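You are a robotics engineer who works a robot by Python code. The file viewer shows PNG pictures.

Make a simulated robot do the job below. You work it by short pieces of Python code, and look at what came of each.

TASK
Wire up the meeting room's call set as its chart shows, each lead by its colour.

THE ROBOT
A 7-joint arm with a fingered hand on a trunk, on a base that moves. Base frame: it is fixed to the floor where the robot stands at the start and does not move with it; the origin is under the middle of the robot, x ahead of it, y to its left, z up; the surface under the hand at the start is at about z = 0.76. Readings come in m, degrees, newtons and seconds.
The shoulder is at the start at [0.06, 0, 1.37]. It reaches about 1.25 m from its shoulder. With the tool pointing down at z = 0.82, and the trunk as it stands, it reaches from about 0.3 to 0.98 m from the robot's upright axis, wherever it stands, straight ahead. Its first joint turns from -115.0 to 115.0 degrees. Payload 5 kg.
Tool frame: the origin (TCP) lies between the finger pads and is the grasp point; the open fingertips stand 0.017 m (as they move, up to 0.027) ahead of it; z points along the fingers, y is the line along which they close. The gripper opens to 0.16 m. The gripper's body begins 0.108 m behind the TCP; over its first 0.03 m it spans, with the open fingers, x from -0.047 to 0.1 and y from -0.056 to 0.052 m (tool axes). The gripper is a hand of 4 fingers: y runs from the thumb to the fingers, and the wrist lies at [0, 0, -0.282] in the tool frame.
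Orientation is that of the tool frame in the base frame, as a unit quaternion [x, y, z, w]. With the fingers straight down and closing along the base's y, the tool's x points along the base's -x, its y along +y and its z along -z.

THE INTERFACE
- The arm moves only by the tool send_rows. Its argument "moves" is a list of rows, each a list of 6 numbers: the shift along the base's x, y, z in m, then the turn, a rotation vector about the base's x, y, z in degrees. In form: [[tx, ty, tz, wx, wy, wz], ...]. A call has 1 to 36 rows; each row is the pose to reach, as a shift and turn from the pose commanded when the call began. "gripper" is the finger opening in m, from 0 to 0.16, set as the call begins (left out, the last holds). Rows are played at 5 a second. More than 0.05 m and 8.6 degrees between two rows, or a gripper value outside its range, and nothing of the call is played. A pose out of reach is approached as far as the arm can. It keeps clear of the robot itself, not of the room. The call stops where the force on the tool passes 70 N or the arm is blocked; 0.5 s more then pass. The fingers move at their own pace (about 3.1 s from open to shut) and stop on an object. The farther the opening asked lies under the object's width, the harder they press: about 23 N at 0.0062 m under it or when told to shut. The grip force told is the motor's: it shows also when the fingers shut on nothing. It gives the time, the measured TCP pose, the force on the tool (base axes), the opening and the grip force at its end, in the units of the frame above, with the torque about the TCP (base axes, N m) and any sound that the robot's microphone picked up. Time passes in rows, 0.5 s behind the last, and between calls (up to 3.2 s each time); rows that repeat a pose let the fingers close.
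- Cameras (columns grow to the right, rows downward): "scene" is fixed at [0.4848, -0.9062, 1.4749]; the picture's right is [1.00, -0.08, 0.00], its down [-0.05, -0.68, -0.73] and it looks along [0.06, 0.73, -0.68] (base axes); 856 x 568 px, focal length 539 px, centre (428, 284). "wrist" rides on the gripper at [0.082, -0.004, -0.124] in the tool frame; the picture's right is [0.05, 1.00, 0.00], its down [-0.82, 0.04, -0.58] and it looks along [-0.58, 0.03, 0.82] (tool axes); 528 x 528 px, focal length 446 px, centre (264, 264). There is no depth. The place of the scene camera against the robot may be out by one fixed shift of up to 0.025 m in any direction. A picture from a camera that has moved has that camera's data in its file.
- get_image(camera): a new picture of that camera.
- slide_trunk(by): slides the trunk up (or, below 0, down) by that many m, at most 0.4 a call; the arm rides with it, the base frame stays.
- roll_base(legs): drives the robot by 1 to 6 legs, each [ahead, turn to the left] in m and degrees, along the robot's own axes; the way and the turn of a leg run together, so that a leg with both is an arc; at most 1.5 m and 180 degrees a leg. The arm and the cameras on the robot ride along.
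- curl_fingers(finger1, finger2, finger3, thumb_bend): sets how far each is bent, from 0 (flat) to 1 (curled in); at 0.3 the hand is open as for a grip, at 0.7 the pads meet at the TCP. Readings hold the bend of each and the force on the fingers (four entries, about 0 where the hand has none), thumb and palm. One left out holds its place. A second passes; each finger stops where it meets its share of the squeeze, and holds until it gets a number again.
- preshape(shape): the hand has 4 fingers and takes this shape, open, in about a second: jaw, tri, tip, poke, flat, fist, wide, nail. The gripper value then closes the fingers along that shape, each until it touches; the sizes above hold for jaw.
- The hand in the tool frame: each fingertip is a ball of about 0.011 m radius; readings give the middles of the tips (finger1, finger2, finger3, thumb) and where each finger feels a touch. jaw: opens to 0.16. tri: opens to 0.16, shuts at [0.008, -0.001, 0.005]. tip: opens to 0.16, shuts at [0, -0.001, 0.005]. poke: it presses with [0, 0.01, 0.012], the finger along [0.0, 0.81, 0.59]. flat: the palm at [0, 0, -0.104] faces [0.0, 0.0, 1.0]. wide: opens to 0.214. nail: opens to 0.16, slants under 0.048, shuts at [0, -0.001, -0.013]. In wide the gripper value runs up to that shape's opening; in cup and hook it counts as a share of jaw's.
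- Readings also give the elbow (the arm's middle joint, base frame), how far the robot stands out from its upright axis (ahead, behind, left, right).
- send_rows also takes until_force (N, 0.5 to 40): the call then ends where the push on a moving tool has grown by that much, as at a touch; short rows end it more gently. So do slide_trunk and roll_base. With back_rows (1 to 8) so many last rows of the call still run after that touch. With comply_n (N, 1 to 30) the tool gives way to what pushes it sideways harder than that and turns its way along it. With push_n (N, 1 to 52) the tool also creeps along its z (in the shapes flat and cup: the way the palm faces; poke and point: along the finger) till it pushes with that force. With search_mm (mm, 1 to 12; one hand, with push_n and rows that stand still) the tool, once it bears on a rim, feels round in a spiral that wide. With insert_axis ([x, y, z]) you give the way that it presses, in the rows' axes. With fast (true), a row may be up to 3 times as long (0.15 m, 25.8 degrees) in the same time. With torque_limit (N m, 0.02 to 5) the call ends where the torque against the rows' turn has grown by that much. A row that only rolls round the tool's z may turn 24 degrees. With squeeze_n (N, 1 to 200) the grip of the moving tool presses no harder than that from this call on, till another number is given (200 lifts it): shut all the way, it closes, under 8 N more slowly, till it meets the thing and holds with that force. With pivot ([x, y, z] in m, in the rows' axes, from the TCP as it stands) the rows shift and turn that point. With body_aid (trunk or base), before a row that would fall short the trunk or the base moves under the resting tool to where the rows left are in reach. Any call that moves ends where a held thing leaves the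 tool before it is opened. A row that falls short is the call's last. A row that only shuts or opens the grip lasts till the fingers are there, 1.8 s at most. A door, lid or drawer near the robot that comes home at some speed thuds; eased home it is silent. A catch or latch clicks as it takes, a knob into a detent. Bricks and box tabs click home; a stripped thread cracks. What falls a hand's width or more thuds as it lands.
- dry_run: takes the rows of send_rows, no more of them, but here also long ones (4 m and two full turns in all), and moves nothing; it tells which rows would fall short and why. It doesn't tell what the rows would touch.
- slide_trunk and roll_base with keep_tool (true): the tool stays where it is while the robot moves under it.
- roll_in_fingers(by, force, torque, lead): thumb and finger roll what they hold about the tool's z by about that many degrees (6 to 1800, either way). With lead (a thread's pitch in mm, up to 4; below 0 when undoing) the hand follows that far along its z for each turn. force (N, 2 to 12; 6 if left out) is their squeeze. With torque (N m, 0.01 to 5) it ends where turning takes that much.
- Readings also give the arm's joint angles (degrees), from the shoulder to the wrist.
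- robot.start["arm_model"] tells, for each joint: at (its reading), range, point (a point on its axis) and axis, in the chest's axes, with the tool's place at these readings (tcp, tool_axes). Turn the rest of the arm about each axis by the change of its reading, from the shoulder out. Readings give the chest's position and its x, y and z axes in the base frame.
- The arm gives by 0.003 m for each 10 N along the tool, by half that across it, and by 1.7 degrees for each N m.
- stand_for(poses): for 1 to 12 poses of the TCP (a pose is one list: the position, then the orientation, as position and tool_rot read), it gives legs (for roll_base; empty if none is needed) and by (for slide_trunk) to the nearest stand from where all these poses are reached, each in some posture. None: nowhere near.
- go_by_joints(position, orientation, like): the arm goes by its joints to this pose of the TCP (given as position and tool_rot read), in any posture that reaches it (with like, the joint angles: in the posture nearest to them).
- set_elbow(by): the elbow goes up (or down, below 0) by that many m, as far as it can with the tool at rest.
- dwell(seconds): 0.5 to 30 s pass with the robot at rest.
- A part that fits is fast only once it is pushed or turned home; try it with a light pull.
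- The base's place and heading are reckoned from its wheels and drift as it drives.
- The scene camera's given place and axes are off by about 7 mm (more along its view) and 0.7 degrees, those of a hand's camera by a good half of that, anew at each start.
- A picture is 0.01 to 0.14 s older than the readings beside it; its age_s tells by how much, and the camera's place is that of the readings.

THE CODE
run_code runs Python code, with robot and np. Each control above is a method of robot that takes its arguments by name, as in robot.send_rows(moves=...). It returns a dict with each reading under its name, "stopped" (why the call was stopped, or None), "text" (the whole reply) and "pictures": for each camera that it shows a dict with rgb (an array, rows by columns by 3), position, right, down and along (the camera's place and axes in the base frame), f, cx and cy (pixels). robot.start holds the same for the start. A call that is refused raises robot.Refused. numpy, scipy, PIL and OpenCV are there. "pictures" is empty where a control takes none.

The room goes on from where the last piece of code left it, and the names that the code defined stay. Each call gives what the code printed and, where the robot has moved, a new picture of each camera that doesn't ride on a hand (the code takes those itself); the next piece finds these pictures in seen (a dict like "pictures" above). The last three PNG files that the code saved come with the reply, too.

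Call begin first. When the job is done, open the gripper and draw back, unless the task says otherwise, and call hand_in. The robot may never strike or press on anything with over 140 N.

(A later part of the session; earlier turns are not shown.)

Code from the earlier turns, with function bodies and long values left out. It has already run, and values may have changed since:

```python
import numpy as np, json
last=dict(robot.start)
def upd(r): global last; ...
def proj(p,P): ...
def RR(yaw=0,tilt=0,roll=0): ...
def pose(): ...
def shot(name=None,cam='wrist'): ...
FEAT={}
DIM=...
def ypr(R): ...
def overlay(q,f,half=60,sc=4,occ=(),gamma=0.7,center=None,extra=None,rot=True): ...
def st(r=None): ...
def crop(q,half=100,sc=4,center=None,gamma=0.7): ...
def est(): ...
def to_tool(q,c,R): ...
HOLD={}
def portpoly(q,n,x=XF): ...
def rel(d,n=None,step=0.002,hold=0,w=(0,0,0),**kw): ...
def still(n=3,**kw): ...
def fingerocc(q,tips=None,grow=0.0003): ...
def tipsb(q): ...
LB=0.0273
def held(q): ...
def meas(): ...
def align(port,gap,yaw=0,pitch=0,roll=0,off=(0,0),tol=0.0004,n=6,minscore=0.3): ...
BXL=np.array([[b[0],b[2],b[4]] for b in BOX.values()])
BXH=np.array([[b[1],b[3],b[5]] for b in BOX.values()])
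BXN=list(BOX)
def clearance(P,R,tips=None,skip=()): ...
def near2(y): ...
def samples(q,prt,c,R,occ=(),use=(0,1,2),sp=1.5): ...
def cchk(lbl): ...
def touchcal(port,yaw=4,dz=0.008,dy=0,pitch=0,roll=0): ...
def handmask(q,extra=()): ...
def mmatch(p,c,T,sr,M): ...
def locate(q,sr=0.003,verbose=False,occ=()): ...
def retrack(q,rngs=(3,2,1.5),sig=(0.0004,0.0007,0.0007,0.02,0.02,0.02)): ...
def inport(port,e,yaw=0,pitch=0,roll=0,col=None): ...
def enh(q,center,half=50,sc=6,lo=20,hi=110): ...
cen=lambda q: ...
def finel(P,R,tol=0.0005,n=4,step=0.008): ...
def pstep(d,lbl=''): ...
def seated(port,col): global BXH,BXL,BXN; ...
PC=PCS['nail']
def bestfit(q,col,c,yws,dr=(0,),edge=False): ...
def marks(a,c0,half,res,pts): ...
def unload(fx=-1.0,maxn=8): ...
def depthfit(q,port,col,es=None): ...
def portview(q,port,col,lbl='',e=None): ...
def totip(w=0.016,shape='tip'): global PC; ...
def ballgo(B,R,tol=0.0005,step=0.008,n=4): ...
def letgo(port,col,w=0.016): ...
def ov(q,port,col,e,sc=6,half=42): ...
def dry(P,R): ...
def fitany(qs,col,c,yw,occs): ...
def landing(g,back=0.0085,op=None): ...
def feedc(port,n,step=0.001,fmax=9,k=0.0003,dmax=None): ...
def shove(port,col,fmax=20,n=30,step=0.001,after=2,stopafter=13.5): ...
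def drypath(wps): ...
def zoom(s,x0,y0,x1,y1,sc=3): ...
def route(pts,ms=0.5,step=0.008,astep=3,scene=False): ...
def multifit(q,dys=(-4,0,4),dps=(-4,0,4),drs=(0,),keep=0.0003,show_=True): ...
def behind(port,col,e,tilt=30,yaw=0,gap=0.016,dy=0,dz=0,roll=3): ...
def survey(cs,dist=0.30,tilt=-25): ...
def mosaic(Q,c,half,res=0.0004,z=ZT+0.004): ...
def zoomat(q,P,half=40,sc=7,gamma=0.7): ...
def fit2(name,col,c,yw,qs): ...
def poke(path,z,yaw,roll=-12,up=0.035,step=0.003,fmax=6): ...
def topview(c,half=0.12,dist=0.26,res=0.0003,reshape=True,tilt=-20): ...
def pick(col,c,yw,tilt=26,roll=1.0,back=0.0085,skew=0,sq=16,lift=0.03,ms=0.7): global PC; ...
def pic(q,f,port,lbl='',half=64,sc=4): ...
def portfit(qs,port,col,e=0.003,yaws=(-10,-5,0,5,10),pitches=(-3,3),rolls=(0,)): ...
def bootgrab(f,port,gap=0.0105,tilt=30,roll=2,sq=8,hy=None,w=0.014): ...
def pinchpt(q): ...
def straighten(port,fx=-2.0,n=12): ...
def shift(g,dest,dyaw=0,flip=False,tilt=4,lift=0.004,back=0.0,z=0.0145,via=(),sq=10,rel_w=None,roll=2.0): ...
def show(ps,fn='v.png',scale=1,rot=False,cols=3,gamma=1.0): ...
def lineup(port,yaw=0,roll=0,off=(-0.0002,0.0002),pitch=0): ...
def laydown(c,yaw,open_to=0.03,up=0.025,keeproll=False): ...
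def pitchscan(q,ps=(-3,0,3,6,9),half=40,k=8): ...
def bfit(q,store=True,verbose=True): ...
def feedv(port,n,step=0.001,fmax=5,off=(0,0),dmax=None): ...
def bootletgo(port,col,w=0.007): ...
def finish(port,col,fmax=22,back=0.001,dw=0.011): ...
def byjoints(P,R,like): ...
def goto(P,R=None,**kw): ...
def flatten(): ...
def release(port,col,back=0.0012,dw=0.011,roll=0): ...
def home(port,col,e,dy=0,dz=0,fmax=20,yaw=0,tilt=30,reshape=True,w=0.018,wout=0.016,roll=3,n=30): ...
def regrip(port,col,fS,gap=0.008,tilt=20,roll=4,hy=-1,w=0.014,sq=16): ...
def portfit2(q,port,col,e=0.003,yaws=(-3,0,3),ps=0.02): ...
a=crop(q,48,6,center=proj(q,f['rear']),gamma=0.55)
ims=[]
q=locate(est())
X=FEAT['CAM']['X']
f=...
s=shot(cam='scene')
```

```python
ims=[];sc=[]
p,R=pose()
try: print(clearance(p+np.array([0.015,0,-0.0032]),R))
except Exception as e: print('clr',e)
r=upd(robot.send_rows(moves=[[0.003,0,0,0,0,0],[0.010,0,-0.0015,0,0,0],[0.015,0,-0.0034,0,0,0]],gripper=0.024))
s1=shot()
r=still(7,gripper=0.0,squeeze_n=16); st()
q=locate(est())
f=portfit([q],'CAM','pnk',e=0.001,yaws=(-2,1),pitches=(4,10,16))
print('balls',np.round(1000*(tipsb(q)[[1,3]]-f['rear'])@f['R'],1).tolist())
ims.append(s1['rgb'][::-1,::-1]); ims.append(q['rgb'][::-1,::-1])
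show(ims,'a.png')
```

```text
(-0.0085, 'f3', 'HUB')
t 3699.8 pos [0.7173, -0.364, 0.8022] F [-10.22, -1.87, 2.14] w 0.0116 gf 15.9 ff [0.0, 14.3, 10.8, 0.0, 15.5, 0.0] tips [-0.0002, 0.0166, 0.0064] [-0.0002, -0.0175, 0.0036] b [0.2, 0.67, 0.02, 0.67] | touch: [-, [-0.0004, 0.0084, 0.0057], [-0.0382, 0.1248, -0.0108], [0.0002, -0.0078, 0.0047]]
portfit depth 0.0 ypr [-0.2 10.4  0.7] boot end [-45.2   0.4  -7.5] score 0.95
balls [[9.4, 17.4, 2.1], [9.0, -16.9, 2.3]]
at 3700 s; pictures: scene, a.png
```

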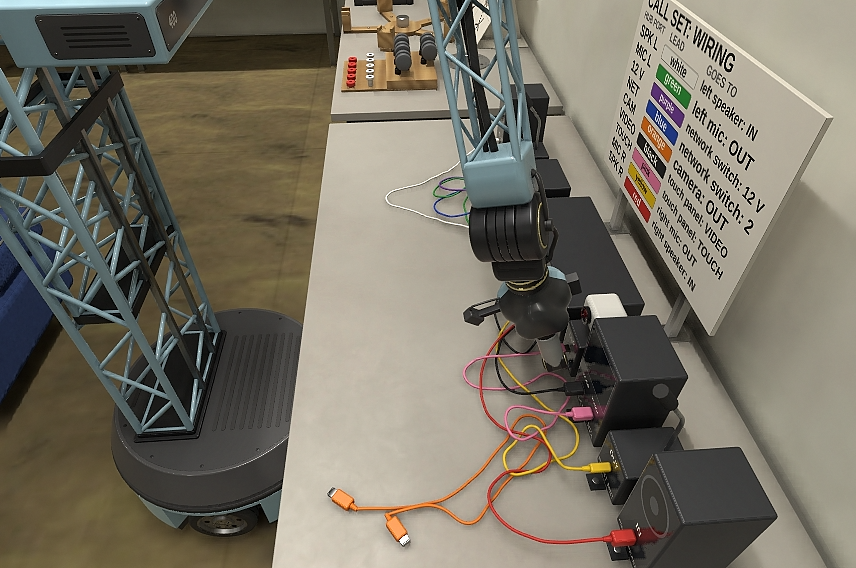

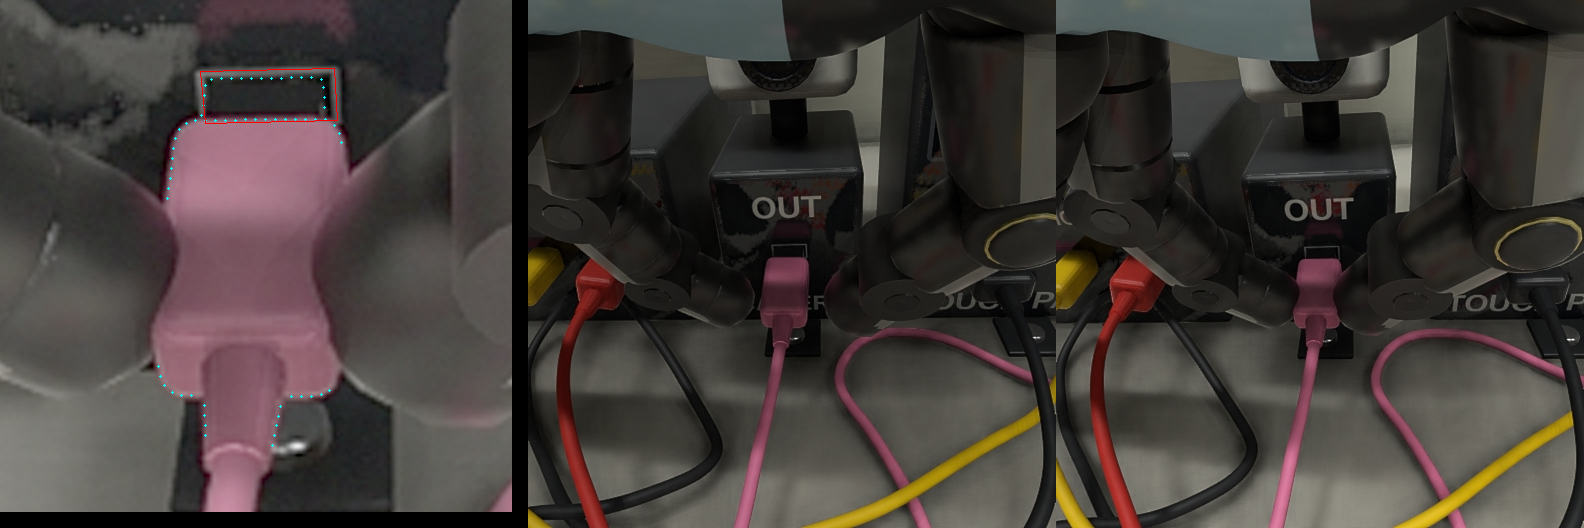

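```python
ims=[];sc=[]
HOLD['col']='pnk'; HOLD['c'],HOLD['R']=to_tool(q,f['c'],f['R'])
rel([-0.011,0,0],step=0.002,hold=3); st()
flatten()
q=locate(est()); g=multifit(q); st()
show(ims,'a.png')
```

```text
t 3702.1 pos [0.7081, -0.3627, 0.8029] F [-1.79, 2.34, 1.53] w 0.0116 gf 16.1 ff [0.1, 15.1, 3.1, 0.0, 15.1, 0.1] tips [-0.0002, 0.0166, 0.0064] [-0.0002, -0.0175, 0.0036] b [0.25, 0.67, 0.18, 0.67] | touch: [-, [0.0002, 0.009, 0.0049], [-0.0388, 0.1055, 0.0031], [0.0002, -0.0082, 0.0047]]
bend [0.0, 0.67, 0.01, 0.67]
   0.936 0.22 [ 0.7147 -0.3642  0.7952] [-1.3 12.5 -0.2]
   0.935 0.23 [ 0.7146 -0.3642  0.7953] [-1.2 11.9  0. ]
   0.935 0.23 [ 0.7147 -0.3642  0.7952] [-1.1 12.4  0. ]
   0.934 0.23 [ 0.7147 -0.3642  0.7953] [-1.2 12.1 -0. ]
tip [ 0.7368 -0.3647  0.8001] rel hand [ 0.7 -7.6 -4.1] balls [[-4.0, 17.2, 2.1], [-4.8, -17.0, 2.4]]
t 3703.9 pos [0.7077, -0.3633, 0.8002] F [-0.48, 0.06, -0.19] w 0.1335 gf 15.5 ff [0.0, 15.1, 0.0, 0.1, 15.0, 0.0] tips [-0.0002, 0.0166, 0.0064] [-0.0002, -0.0175, 0.0036] b [0.0, 0.67, 0.01, 0.67] | touch: [-, [-0.0006, 0.0097, 0.0067], -, [0.0002, -0.0079, 0.0042]]
at 3704 s; pictures: scene, a.png
```

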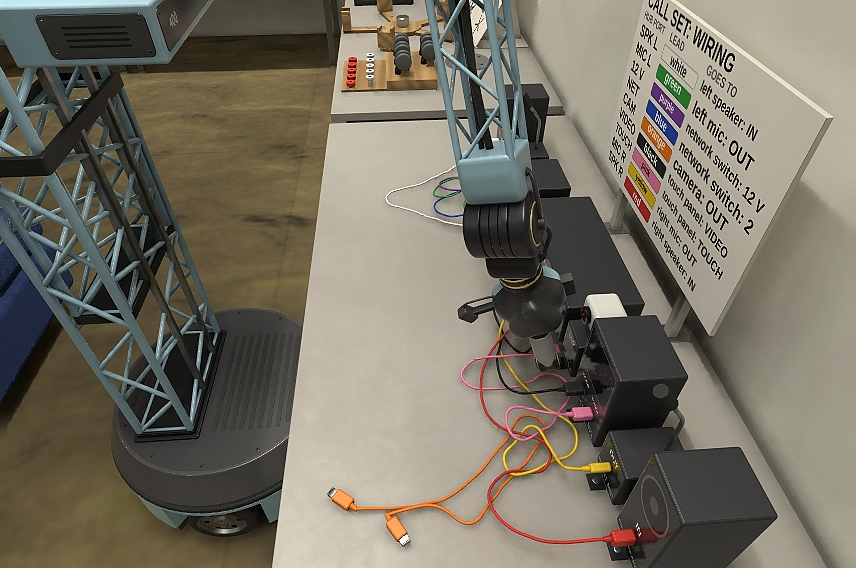

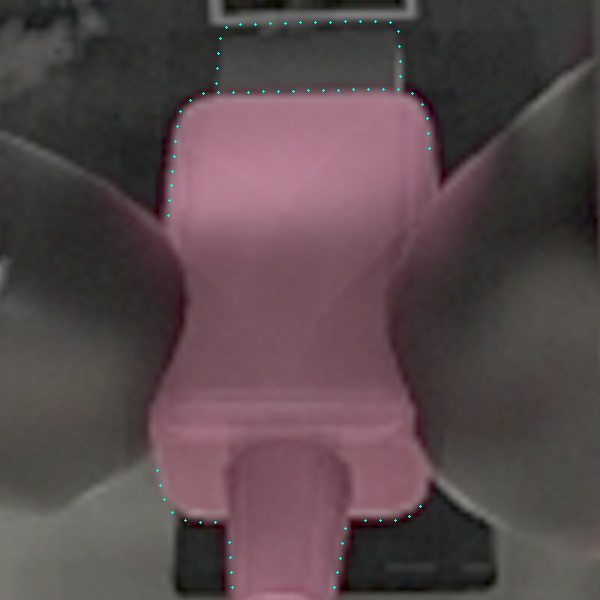

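```python
for n,l,h in zip(BXN,BXL,BXH):
    if not n.startswith(('plug','boot')): print(n,l.round(3),h.round(3))
X=FEAT['CAM']['X']
for hy in (0,3,5,7):
    print(hy,[ (t,clearance(X+[-0.024,0,0.002]-RR(hy,t,4)@PC,RR(hy,t,4))) for t in (14,20,25,30)])
```

```text
LS [0.746 0.265 0.76 ] [0.86  0.347 0.935]
LM [0.746 0.167 0.76 ] [0.84  0.235 0.837]
LMneck [0.75  0.185 0.83 ] [0.83  0.217 0.99 ]
SW [0.746 0.022 0.76 ] [0.85  0.139 0.844]
HUB [ 0.746 -0.319  0.76 ] [ 0.87  -0.01   0.844]
CAM [ 0.746 -0.394  0.76 ] [ 0.83  -0.335  0.837]
CAMh [ 0.744 -0.393  0.855] [ 0.81  -0.336  0.9  ]
TP [ 0.746 -0.518  0.76 ] [ 0.85  -0.411  0.922]
RM [ 0.746 -0.603  0.76 ] [ 0.84  -0.536  0.837]
RMneck [ 0.75  -0.586  0.83 ] [ 0.83  -0.553  0.99 ]
RS [ 0.746 -0.7    0.76 ] [ 0.86  -0.619  0.935]
CHART [ 0.87 -0.45  0.76] [1.   0.12 1.4 ]
0 [(14, (-0.0112, 'f3', 'HUB')), (20, (-0.0086, 'f3', 'HUB')), (25, (-0.006, 'f3', 'HUB')), (30, (-0.0033, 'f3', 'HUB'))]
3 [(14, (-0.005, 'f3', 'HUB')), (20, (-0.0021, 'f3', 'HUB')), (25, (0.0004, 'f3', 'HUB')), (30, (0.0031, 'f3', 'HUB'))]
5 [(14, (-0.0006, 'f3', 'HUB')), (20, (0.0022, 'f3', 'HUB')), (25, (0.0047, 'f3', 'HUB')), (30, (0.0074, 'f3', 'HUB'))]
7 [(14, (0.0037, 'f3', 'HUB')), (20, (0.0065, 'f3', 'HUB')), (25, (0.0091, 'f3', 'HUB')), (30, (0.0097, 'th', 'CAM'))]
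at 3704 s; pictures: none, as the robot has not moved
```

```python
ims=[];sc=[]
q,f=align('CAM',0.006,yaw=5,pitch=12,roll=0,off=(-0.0002,0.0002),n=4)
multifit(locate(est()),dys=(-2,0,2),dps=(-2,0,2),keep=0.0001,show_=False)
q,f=align('CAM',0.002,yaw=5,pitch=12,roll=0,off=(-0.0002,0.0002),n=4)
pic(q,f,'CAM','al')
q,f=feedv('CAM',7,step=0.0008,fmax=3,off=(-0.0002,0.0002))
show(ims,'a.png')
```

```text
align 1 [-0.4 -0.1  0.2] [ 0.2  0.1 -0.1] score 0.92
   0.927 0.25 [ 0.7184 -0.3665  0.795 ] [ 4.9 11.9 -0.3]
   0.925 0.25 [ 0.7184 -0.3665  0.795 ] [ 4.8 11.9 -0.4]
   0.923 0.25 [ 0.7184 -0.3665  0.795 ] [ 4.9 12.1 -0.5]
   0.922 0.26 [ 0.7184 -0.3665  0.795 ] [ 4.9 12.1 -0.4]
tip [ 0.7405 -0.3646  0.7997] rel hand [ 0.5 -7.8 -4.3] balls [[-4.1, 17.2, 2.2], [-4.8, -17.0, 2.3]]
 align 2 [-0.8 -0.3  0. ] [ 0.3 -0.1  0.2] score 0.81
depth -0.3 dy -0.9 dz 0.0 [-1.35, 1.09, 0.15] [16.0, 0.0, 0.0, 14.9] score 0.79  
depth -0.1 dy -0.4 dz 1.1 [-2.19, -0.14, 0.23] [15.3, 0.1, 0.0, 15.7] score 0.94  
depth -0.3 dy -0.2 dz 0.4 [-2.7, -0.57, -0.21] [15.3, 0.0, 0.0, 15.9] score 0.83  
depth -0.2 dy -0.4 dz 0.4 [-3.52, 0.24, 0.29] [15.6, 0.1, 0.0, 15.4] score 0.83  
at 3711 s; pictures: scene, a.png
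```

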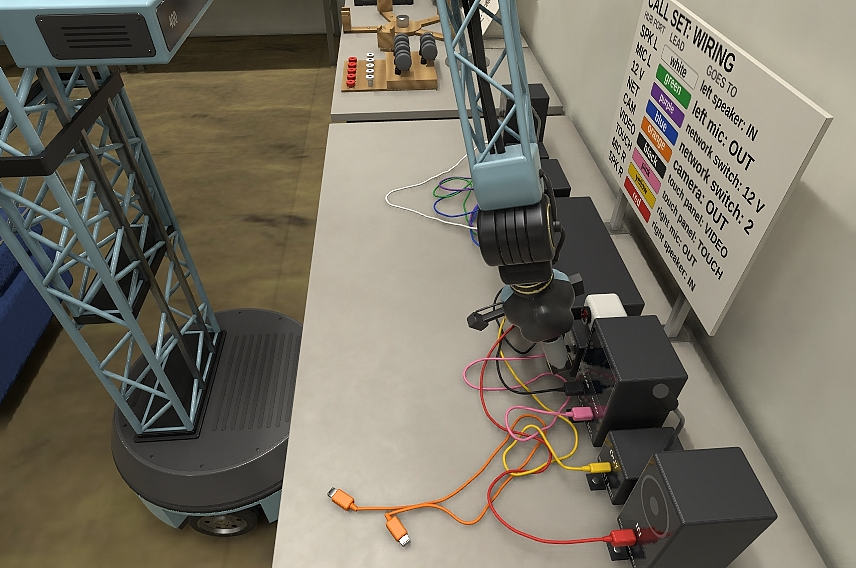

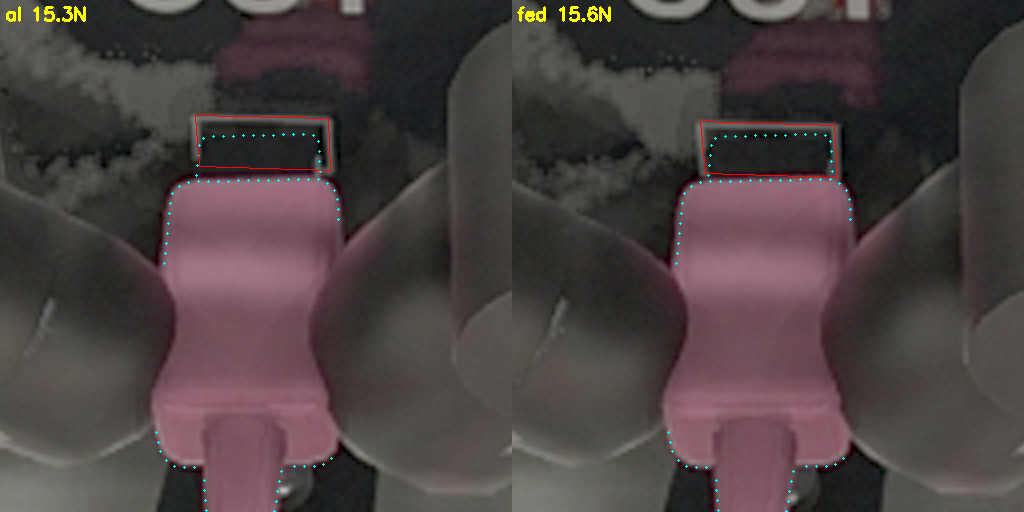

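```python
ims=[];sc=[]
X=FEAT['CAM']['X']
for i in range(4):
    r=rel([0.0001,0,0.001],n=1,hold=3)
    q,f=meas()
    f=bfit(q,verbose=False)
    print(i,r['mean force'],r['moment'],r['finger forces'][1:5],'tip',np.round((f['tip']-X)*1000,1),ypr(f['R']).round(1),round(f['score'],2))
    if i in (1,3): pic(q,f,'CAM',str(i))
show(ims,'a.png')
```

```text
0 [-3.56, 0.25, 0.03] [-0.01, 0.03, 0.0] [15.8, 0.0, 0.0, 15.3] tip [ 0.8 -0.3  1.1] [ 5.  12.9 -1.3] 0.94
1 [-4.15, 0.27, -0.66] [0.01, 0.03, -0.01] [15.8, 0.0, 0.1, 15.0] tip [ 0.  -0.3  1.6] [ 5.3 10.9  0.3] 0.94
2 [-4.48, 0.63, -1.23] [-0.01, 0.04, 0.01] [15.8, 0.0, 0.0, 15.0] tip [ 1.7 -0.1  1.1] [ 5.3  9.9 -1. ] 0.93
3 [-3.6, 0.1, -1.55] [0.01, 0.09, 0.04] [15.7, 0.0, 0.1, 15.0] tip [ 1.2 -0.1  1.3] [5.4 7.  0.7] 0.95
at 3714 s; pictures: scene, a.png
```

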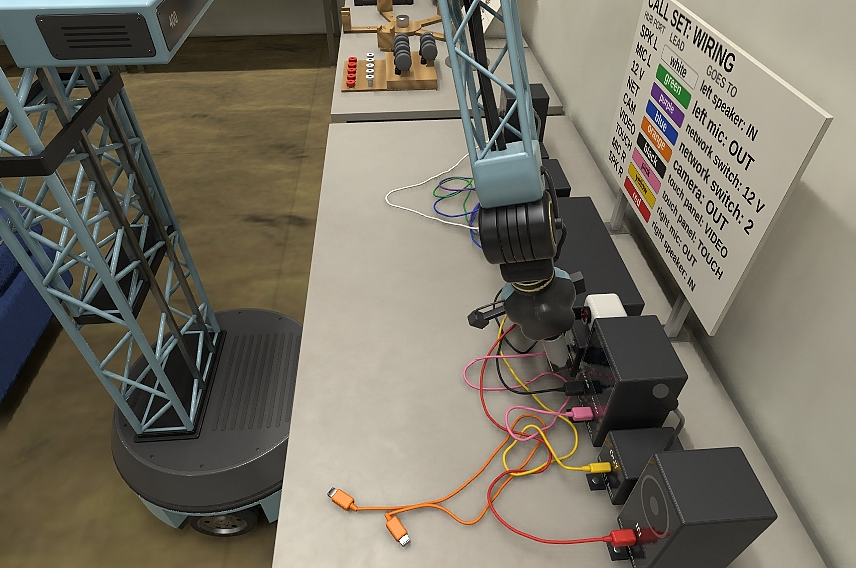

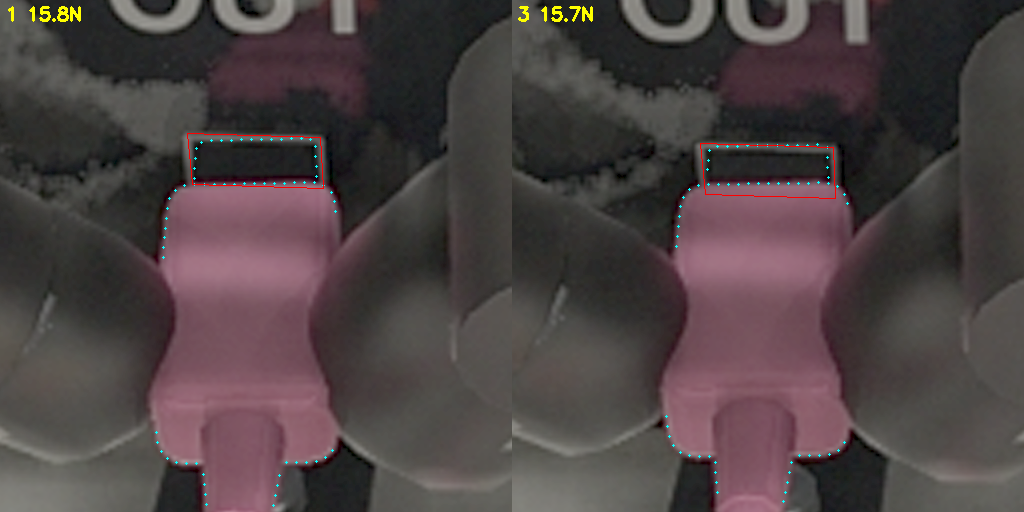

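```python
ims=[];sc=[]
for i in range(6):
    F=last['mean force']
    r=rel([0.0005 if F[0]>-4.5 else 0.0,0,0.0009],n=1,hold=3)
    q,f=meas()
    f=bfit(q,verbose=False)
    print(i,r['mean force'],r['moment'],r['finger forces'][1:5],'tip',np.round((f['tip']-X)*1000,1),ypr(f['R']).round(1),round(f['score'],2),'pinch',np.round((pinchpt(q)-X)*1000,1))
    if ypr(f['R'])[1]<1.0: break
pic(q,f,'CAM',str(i))
f=portfit([q],'CAM','pnk',e=0.003,yaws=(3,5),pitches=(-2,2))
print('balls',np.round(1000*(tipsb(q)[[1,3]]-f['rear'])@f['R'],1).tolist())
show(ims,'a.png')
```

```text
0 [-4.91, 0.35, -2.11] [-0.01, 0.08, 0.04] [15.8, 0.0, 0.1, 15.1] tip [ 1.2 -0.1  1.5] [5.6 5.3 0.4] 0.95 pinch [-25.7  -2.1   1.7]
1 [-5.15, 0.18, -1.9] [0.04, 0.12, 0.02] [15.9, 0.0, 0.0, 15.0] tip [ 1.2 -0.1  1.5] [5.8 5.4 0.3] 0.94 pinch [-25.7  -2.1   1.7]
2 [-3.5, 0.41, -2.94] [-0.01, 0.11, 0.06] [15.7, 0.0, 0.0, 14.9] tip [ 1.2 -0.   1.5] [5.6 3.4 0.8] 0.95 pinch [-25.7  -2.    2.5]
3 [-5.02, 0.49, -2.62] [-0.02, 0.11, 0.04] [15.7, 0.0, 0.0, 14.8] tip [ 0.4 -0.3  2. ] [5.7 1.6 0.3] 0.93 pinch [-26.4  -2.3   4. ]
4 [-5.52, 0.29, -3.02] [-0.02, 0.13, 0.01] [15.7, 0.0, 0.0, 14.8] tip [ 1.8 -0.   1.4] [5.7 0.4 0.6] 0.94 pinch [-24.9  -2.    4.1]
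portfit depth 3.3 ypr [5.5 2.  0.6] boot end [-42.5  -4.1  -1.2] score 0.94
balls [[8.4, 16.8, 4.4], [7.3, -17.4, 5.0]]
at 3719 s; pictures: scene, a.png
```

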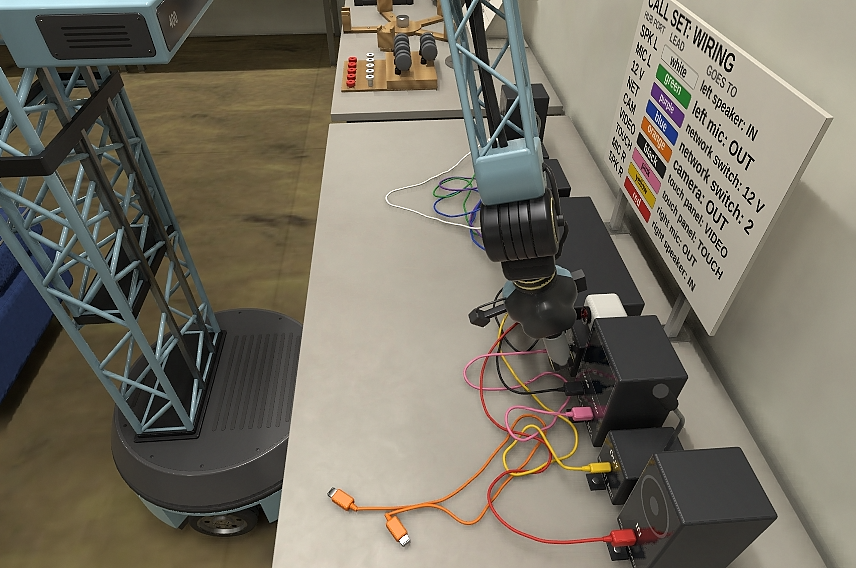

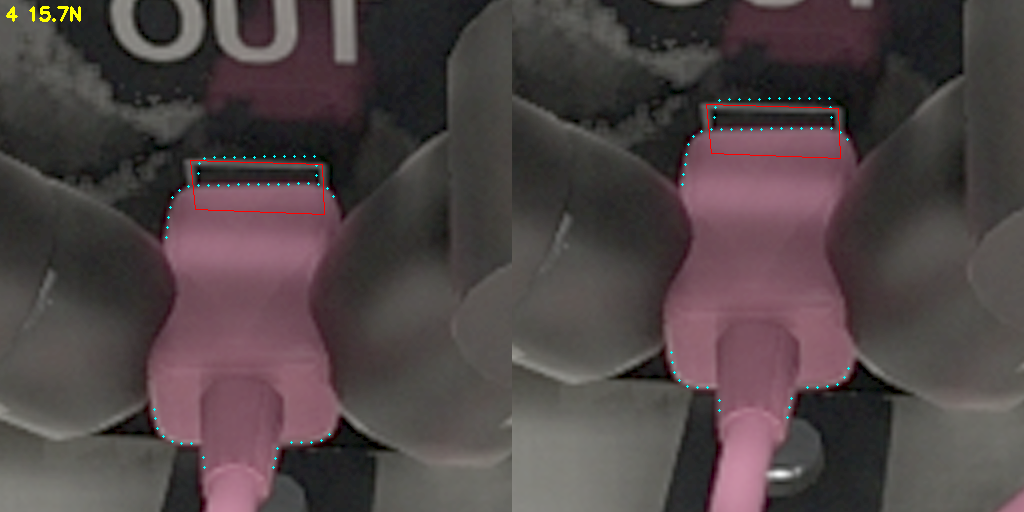

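```python
ims=[];sc=[]
for i in range(7):
    F=last['mean force']
    dz=float(np.clip(F[2]*0.0003,-0.0006,0.0006)); dy=float(np.clip(F[1]*0.0002,-0.0004,0.0004))
    r=rel([0.0005 if F[0]>-6.0 else 0.0,dy,dz],n=1,hold=3)
    q,f=meas()
    print(i,r['mean force'],r['moment'],r['finger forces'][1:5],'tip',np.round((f['tip']-X)*1000,1),ypr(f['R']).round(1),round(f['score'],2),'pinch',np.round((pinchpt(q)-X)*1000,1),r.get('heard',''))
    if r['mean force'][0]<-6 and abs(r['mean force'][2])<0.7: break
    if r['finger forces'][2]>1.5: break
f=portfit([q],'CAM','pnk',e=0.003,yaws=(3,5),pitches=(-2,2))
print('balls',np.round(1000*(tipsb(q)[[1,3]]-f['rear'])@f['R'],1).tolist(),'f3x',tipsb(q)[2][0]+0.011)
show(ims,'a.png')
```

```text
0 [-6.17, 0.13, -2.22] [0.0, 0.12, 0.01] [15.6, 0.0, 0.0, 14.9] tip [2.3 0.1 1.3] [5.7 0.3 0.6] 0.93 pinch [-24.4  -1.9   4.1] 
1 [-6.2, 0.42, -2.19] [0.05, 0.1, 0.02] [15.8, 0.0, 0.0, 14.9] tip [2.3 0.1 0.4] [5.8 0.3 0.6] 0.79 pinch [-24.4  -2.    3.1] 
2 [-6.12, -0.6, -1.43] [0.0, 0.07, 0.01] [15.5, 0.0, 0.0, 15.4] tip [ 2.4  0.4 -0.2] [5.7 0.4 0.6] 0.7 pinch [-24.3  -1.6   2.4] 
3 [-6.01, -0.42, -1.62] [0.0, 0.09, -0.01] [15.5, 0.1, 0.0, 15.3] tip [ 2.4  0.4 -0.2] [5.7 0.4 0.6] 0.7 pinch [-24.3  -1.6   2.5] 
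4 [-4.02, -0.44, -1.15] [-0.03, 0.09, 0.0] [15.5, 0.1, 0.1, 15.5] tip [ 1.9  0.3 -0.6] [5.7 0.5 0.6] 0.57 pinch [-24.8  -1.7   2. ] 
5 [-5.95, -0.1, -0.93] [0.03, 0.03, 0.0] [15.8, 0.0, 0.0, 15.1] tip [ 2.3  0.2 -1.7] [5.7 0.5 0.6] 0.53 pinch [-24.4  -1.8   0.9] 
6 [-5.95, -0.07, -0.82] [0.02, 0.05, -0.01] [15.8, 0.0, 0.1, 15.2] tip [ 2.3  0.2 -1.7] [5.7 0.5 0.6] 0.51 pinch [-24.4  -1.8   0.9] 
portfit depth 3.3 ypr [ 5.1  8.  -1.1] boot end [-42.   -3.8  -5.6] score 0.93
balls [[8.9, 16.8, 4.1], [8.1, -17.4, 3.9]] f3x 0.742830372671356
at 3725 s; pictures: scene, a.png
```

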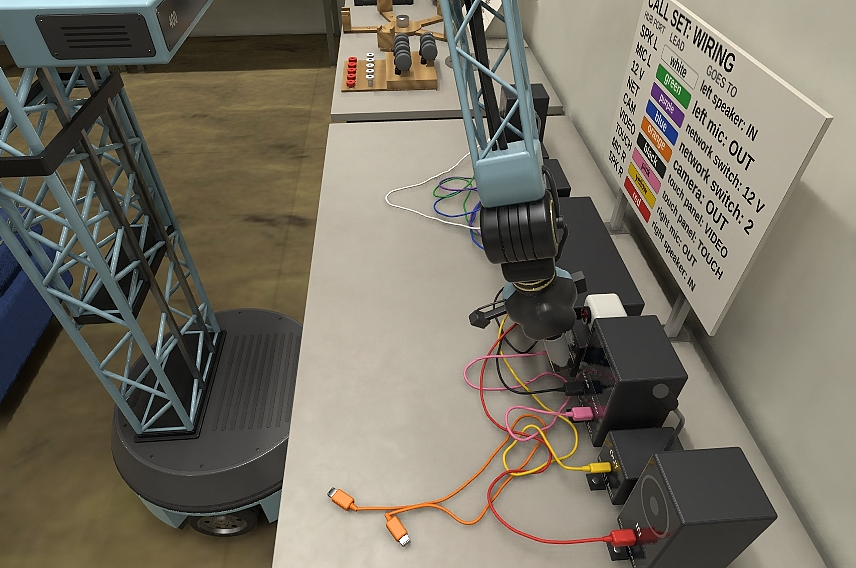

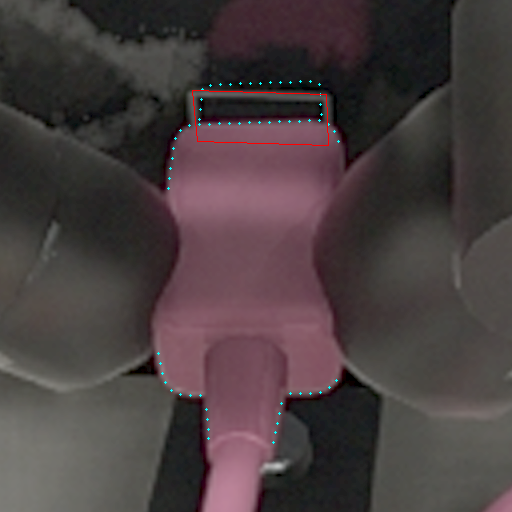

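```python
ims=[];sc=[]
for i in range(8):
    F=last['mean force']; pz=(pinchpt(q)-X)[2]
    r=rel([0.0005 if F[0]>-7.0 else 0.0,0,0.0009 if pz<0.0038 else 0],n=1,hold=3)
    q,f=meas()
    print(i,r['mean force'],r['moment'],r['finger forces'][1:5],round(f['score'],2),'pinch',np.round((pinchpt(q)-X)*1000,1),r.get('heard',''))
    if r['mean force'][0]<-7 and (pinchpt(q)-X)[2]>0.0036: break
    if r['finger forces'][2]>1.5 or r.get('heard'): break
f=portfit([q],'CAM','pnk',e=0.003,yaws=(3,5),pitches=(-2,2))
print('balls',np.round(1000*(tipsb(q)[[1,3]]-f['rear'])@f['R'],1).tolist(),'f3x',tipsb(q)[2][0]+0.011)
show(ims,'a.png')
```

```text
0 [-8.03, -0.56, -1.47] [-0.05, 0.1, -0.02] [15.6, 0.0, 0.0, 15.5] 0.71 pinch [-23.9  -1.6   2.4] 
1 [-8.35, 0.16, -1.46] [0.01, 0.08, 0.0] [16.1, 0.0, 0.1, 15.2] 0.77 pinch [-23.8  -1.9   2.7] 
2 [-7.81, -0.26, -1.64] [-0.02, 0.1, 0.01] [15.8, 0.0, 0.0, 15.5] 0.92 pinch [-24.1  -1.7   4.2] 
portfit depth 4.5 ypr [4.7 3.1 0.8] boot end [-41.3  -3.4  -1.9] score 0.93
balls [[7.9, 16.7, 4.9], [7.2, -17.5, 5.5]] f3x 0.7432902148510847
at 3728 s; pictures: scene, a.png
```

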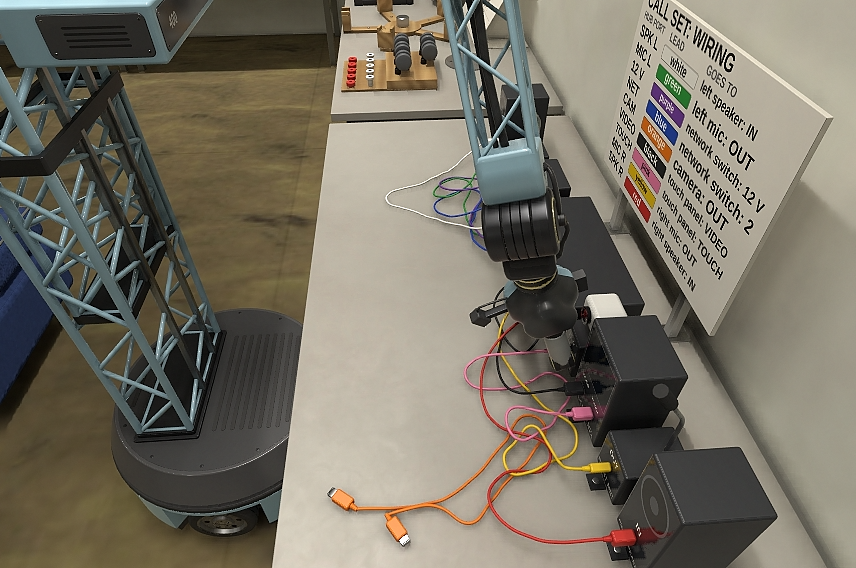

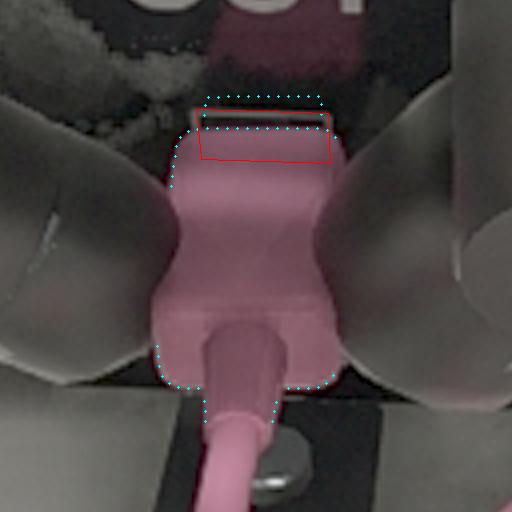

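```python
ims=[];sc=[]
rel([-0.0008,0,0],n=1,hold=1)
still(4,gripper=0.024,squeeze_n=200); st()
rel([-0.012,-0.001,0.004],step=0.003); rel([-0.010,0,0.008],step=0.004,hold=2)
q=locate(est())
f=portfit([q],'CAM','pnk',e=0.003,yaws=(0,3,6),pitches=(-2,2,6))
R=RR(-1,25,4)
goto(f['rear']+[-0.016,0,0.02]-R@PC,R,step=0.004,astep=2,hold=3,gripper=0.014)
q2=locate(est())
f=portfit([q,q2],'CAM','pnk',e=0.003,yaws=(0,3,6),pitches=(-2,2,6))
f2=portfit2(q2,'CAM','pnk',yaws=(0,3,6))
show(ims,'a.png')
```

```text
t 3730.2 pos [0.7226, -0.3665, 0.8105] F [-1.64, -0.04, -0.45] w 0.0234 gf 0.0 ff [0.0, 0.1, 0.0, 0.0, 0.0, 0.0] tips [0.0, 0.0235, 0.0069] [0.0004, -0.0252, 0.0037] b [0.01, 0.64, 0.01, 0.64] | 
portfit depth 3.2 ypr [ 3.  -0.2 -2.3] boot end [-42.7  -2.5   1. ] score 0.91
portfit depth 2.4 ypr [ 3.1 -0.4 -0.7] boot end [-43.5  -2.5   1.2] score 0.85
fit2 depth 4.0 [2.8 0.1 0. ] score 0.89 balls [[-14.9, 16.9, 20.2], [-18.8, -20.5, 19.9]]
at 3735 s; pictures: scene, a.png
```

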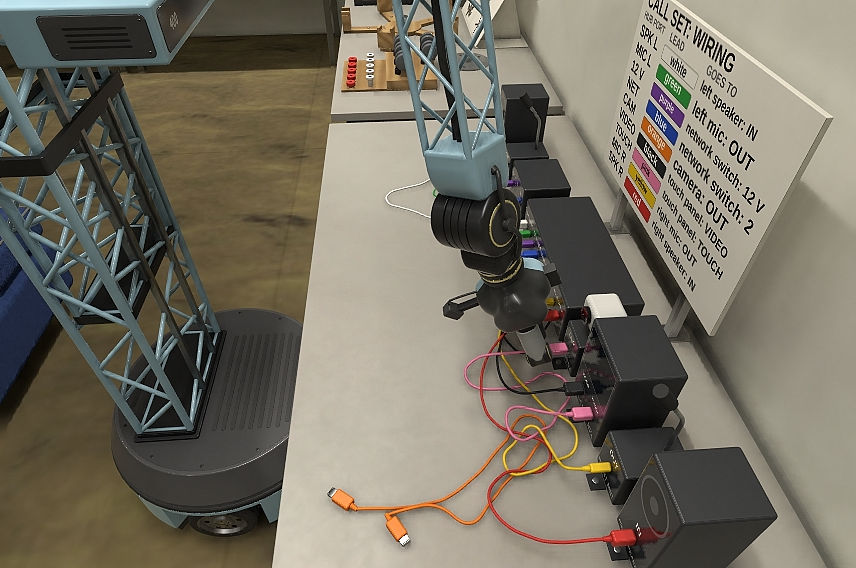

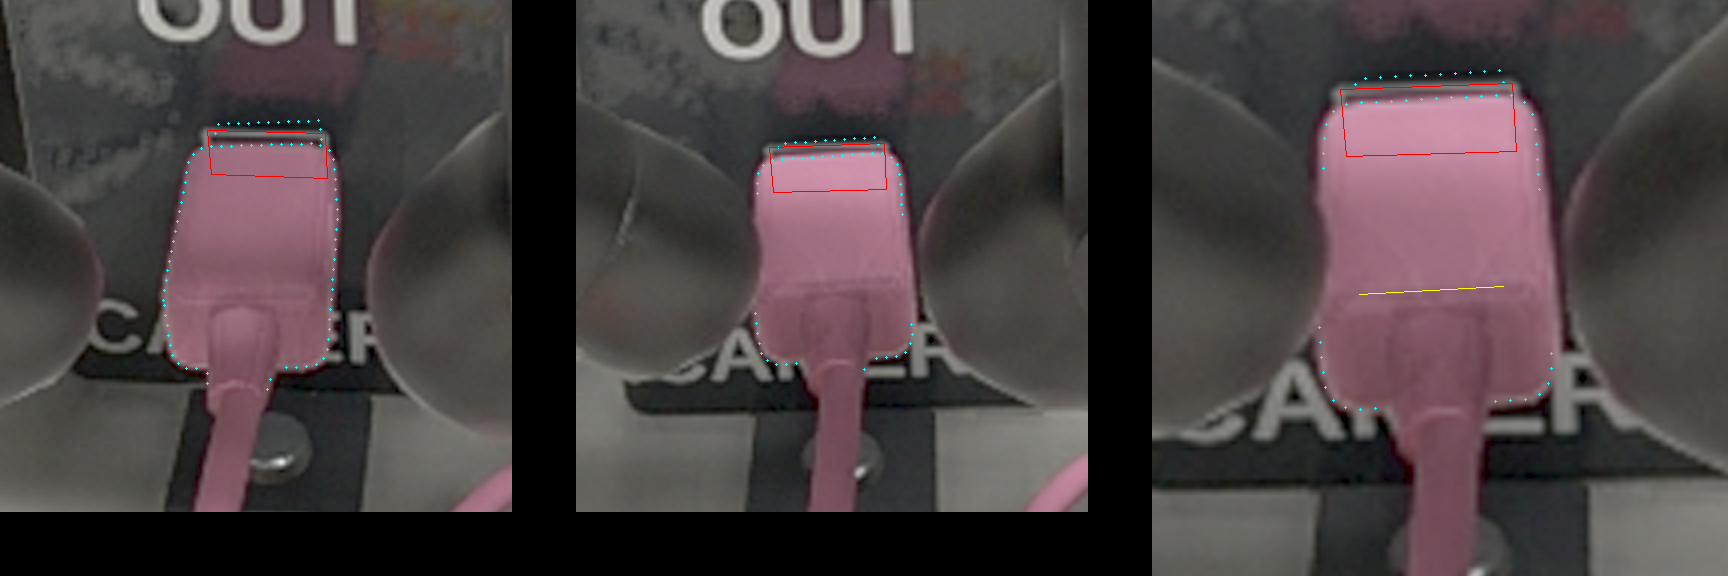

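```python
ims=[];sc=[]
u=np.array([np.cos(np.radians(3)),np.sin(np.radians(3)),0])
rear=X+np.array([0.0036,0,0.0006])-u*0.0363+[0,0.0001,0]
B=rear-u*0.0078
R=RR(0,25,4)
goto(B-u*0.004+[0,0,0.004]-R@PC,R,step=0.004)
q=ballgo(B,R,step=0.003); st()
f=portfit([q],'CAM','pnk',e=0.003,yaws=(0,3,6),pitches=(-2,2))
print('balls',np.round(1000*(tipsb(q)[[1,3]]-f['rear'])@f['R'],1).tolist(),'pinch',np.round((pinchpt(q)-X)*1000,1))
f2=portfit2(q,'CAM','pnk',yaws=(0,3,6))
a=overlay(q,f2,48,6,fingerocc(q),center=proj(q,f2['rear']),gamma=0.55,extra=[(proj(q,tipsb(q)[[1,3]]),(0,255,0))]); ims.append(a)
show(ims,'a.png')
```

```text
t 3741.0 pos [0.7025, -0.368, 0.8051] F [0.31, 0.11, -0.1] w 0.0155 gf 0.0 ff [0.0, 0.0, 0.0, 0.0, 0.0, 0.1] tips [-0.0004, 0.018, 0.006] [-0.0001, -0.0195, 0.0034] b [0.02, 0.67, 0.03, 0.66] | 
portfit depth 2.5 ypr [ 3.2 -0.1  0.8] boot end [-43.4  -2.5   1.1] score 0.90
balls [[-5.8, 17.8, -0.0], [-9.3, -19.6, 0.0]] pinch [-40.9  -2.6   1.1]
fit2 depth 3.3 [3. 0. 0.] score 0.88 balls [[-6.7, 17.7, 0.7], [-10.0, -19.8, 0.3]]
at 3741 s; pictures: scene, a.png
```

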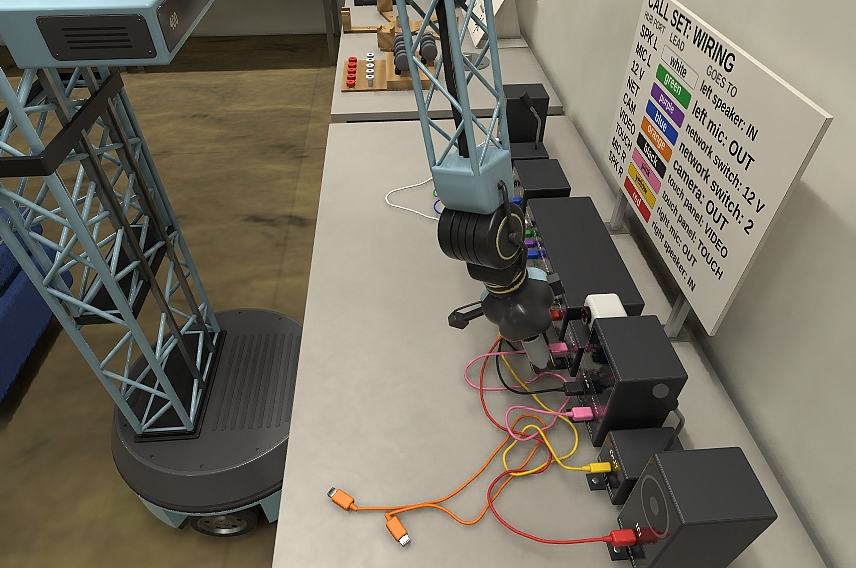

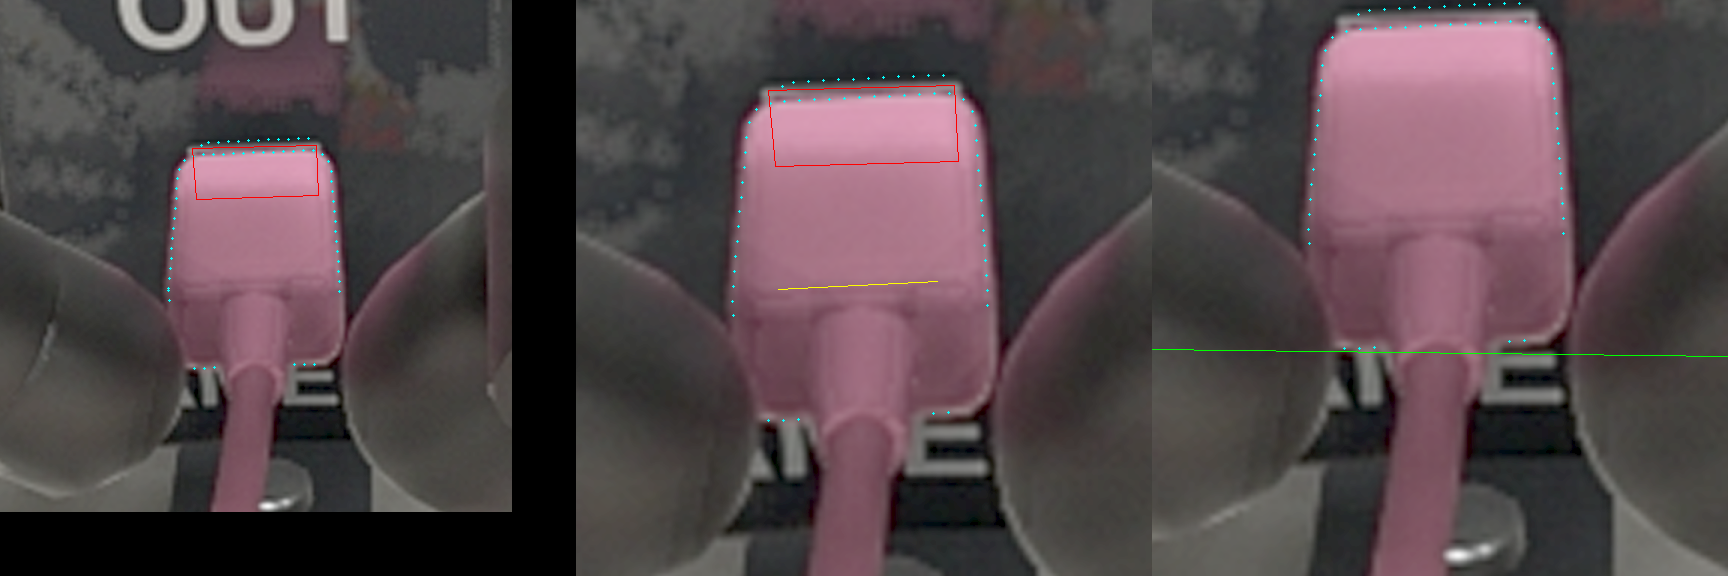

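```python
ims=[];sc=[]
still(9,gripper=0.0,squeeze_n=16); st(); flatten(); st()
q=locate(est())
f=portfit([q],'CAM','pnk',e=0.003,yaws=(-3,0,3),pitches=(-2,2))
print('balls',np.round(1000*(tipsb(q)[[1,3]]-f['rear'])@f['R'],1).tolist(),'pinch',np.round((pinchpt(q)-X)*1000,1))
f2=portfit2(q,'CAM','pnk',yaws=(-3,0,3))
ims.append(crop(q,48,6,center=proj(q,f2['rear']),gamma=0.55))
show(ims,'a.png')
```

```text
t 3743.9 pos [0.7017, -0.3669, 0.8055] F [-1.61, 1.16, -0.21] w 0.0037 gf 15.6 ff [0.1, 9.4, 0.0, 0.0, 8.4, 0.1] tips [0.0001, 0.0112, 0.0052] [0.0005, -0.013, 0.0041] b [0.26, 0.7, 0.25, 0.69] | touch: [-, [-0.0038, 0.0059, 0.007], -, [-0.0003, -0.0035, 0.0063]]
bend [0.0, 0.7, 0.0, 0.69]
t 3745.8 pos [0.7017, -0.3673, 0.8055] F [-2.29, 1.46, -0.19] w 0.1286 gf 9.3 ff [0.0, 9.8, 0.0, 0.0, 8.2, 0.1] tips [0.0001, 0.0112, 0.0052] [0.0005, -0.013, 0.0041] b [0.0, 0.7, 0.0, 0.69] | touch: [-, [-0.0037, 0.0061, 0.0074], -, [-0.0006, -0.0041, 0.0044]]
portfit depth 2.2 ypr [ 4.  -6.7  0.5] boot end [-43.4  -3.2   5.3] score 0.95
balls [[-6.9, 12.2, -3.7], [-9.3, -11.9, -4.7]] pinch [-42.   -2.2   1. ]
fit2 depth 4.7 [ 1.7 -0.  -0. ] score 0.90 balls [[-10.0, 10.9, 1.2], [-11.5, -13.2, 0.3]]
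at 3746 s; pictures: scene, a.png
```

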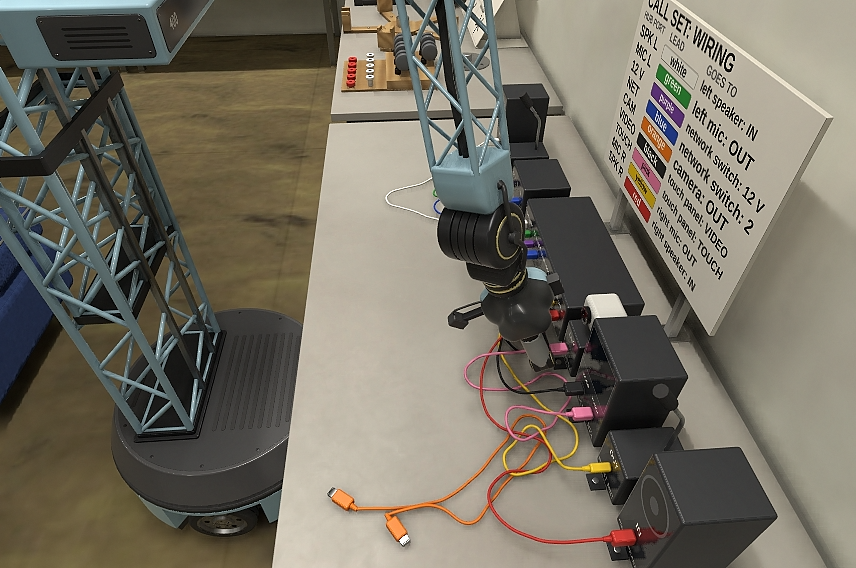

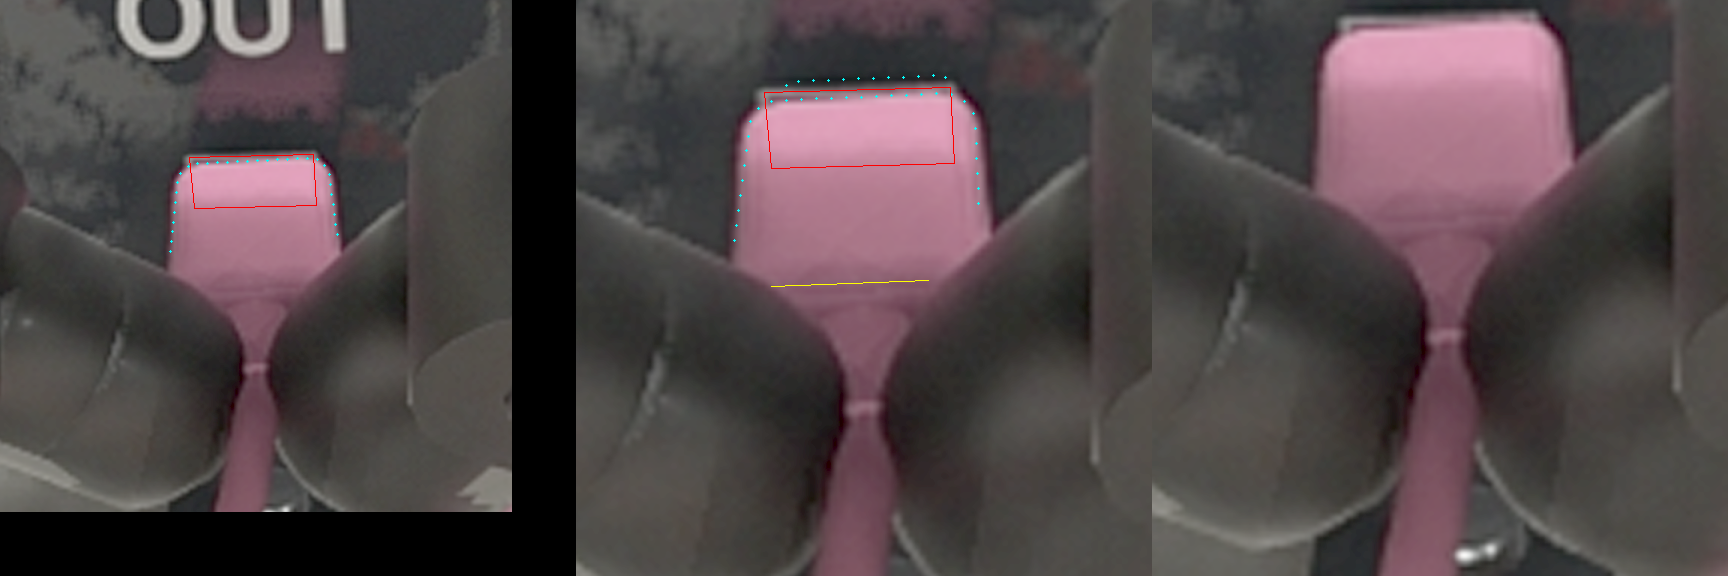

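```python
ims=[];sc=[]
rel([0,0.0006,0],n=1,hold=3); st()
upd(robot.curl_fingers(finger2=0.715,thumb_bend=0.71)); still(3); st()
q=locate(est())
f=portfit([q],'CAM','pnk',e=0.003,yaws=(-3,0,3),pitches=(-2,2))
print('balls',np.round(1000*(tipsb(q)[[1,3]]-f['rear'])@f['R'],1).tolist(),'pinch',np.round((pinchpt(q)-X)*1000,1))
f2=portfit2(q,'CAM','pnk',yaws=(-3,0,3))
ims.append(crop(q,48,6,center=proj(q,f2['rear']),gamma=0.55))
show(ims,'a.png')
```

```text
t 3746.7 pos [0.7017, -0.3673, 0.8055] F [-2.39, 1.53, 0.11] w 0.1283 gf 8.5 ff [0.0, 9.8, 0.1, 0.1, 8.3, 0.1] tips [0.0001, 0.0112, 0.0052] [0.0005, -0.013, 0.0041] b [0.0, 0.7, 0.0, 0.69] | touch: [-, [-0.0038, 0.0061, 0.0072], -, [-0.0009, -0.0036, 0.0047]]
t 3748.3 pos [0.7012, -0.3657, 0.8048] F [-3.17, 0.24, 0.07] w 0.1273 gf 7.4 ff [0.0, 7.7, 0.0, 0.0, 7.4, 0.0] tips [0.0, 0.0132, 0.0079] [0.0004, -0.0108, 0.0032] b [0.0, 0.68, 0.0, 0.7] | touch: [-, [-0.0028, 0.0072, 0.0074], -, [-0.0033, -0.0018, 0.0052]]
portfit depth 3.0 ypr [ 0.3 -4.2 -1.2] boot end [-42.9  -0.1   3.4] score 0.95
balls [[-7.3, 11.4, -3.7], [-10.0, -12.8, -2.1]] pinch [-41.7  -0.1   0.4]
fit2 depth 4.6 [-1. -0. -0.] score 0.91 balls [[-9.4, 10.4, -0.9], [-11.3, -13.9, 1.4]]
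at 3748 s; pictures: scene, a.png
```

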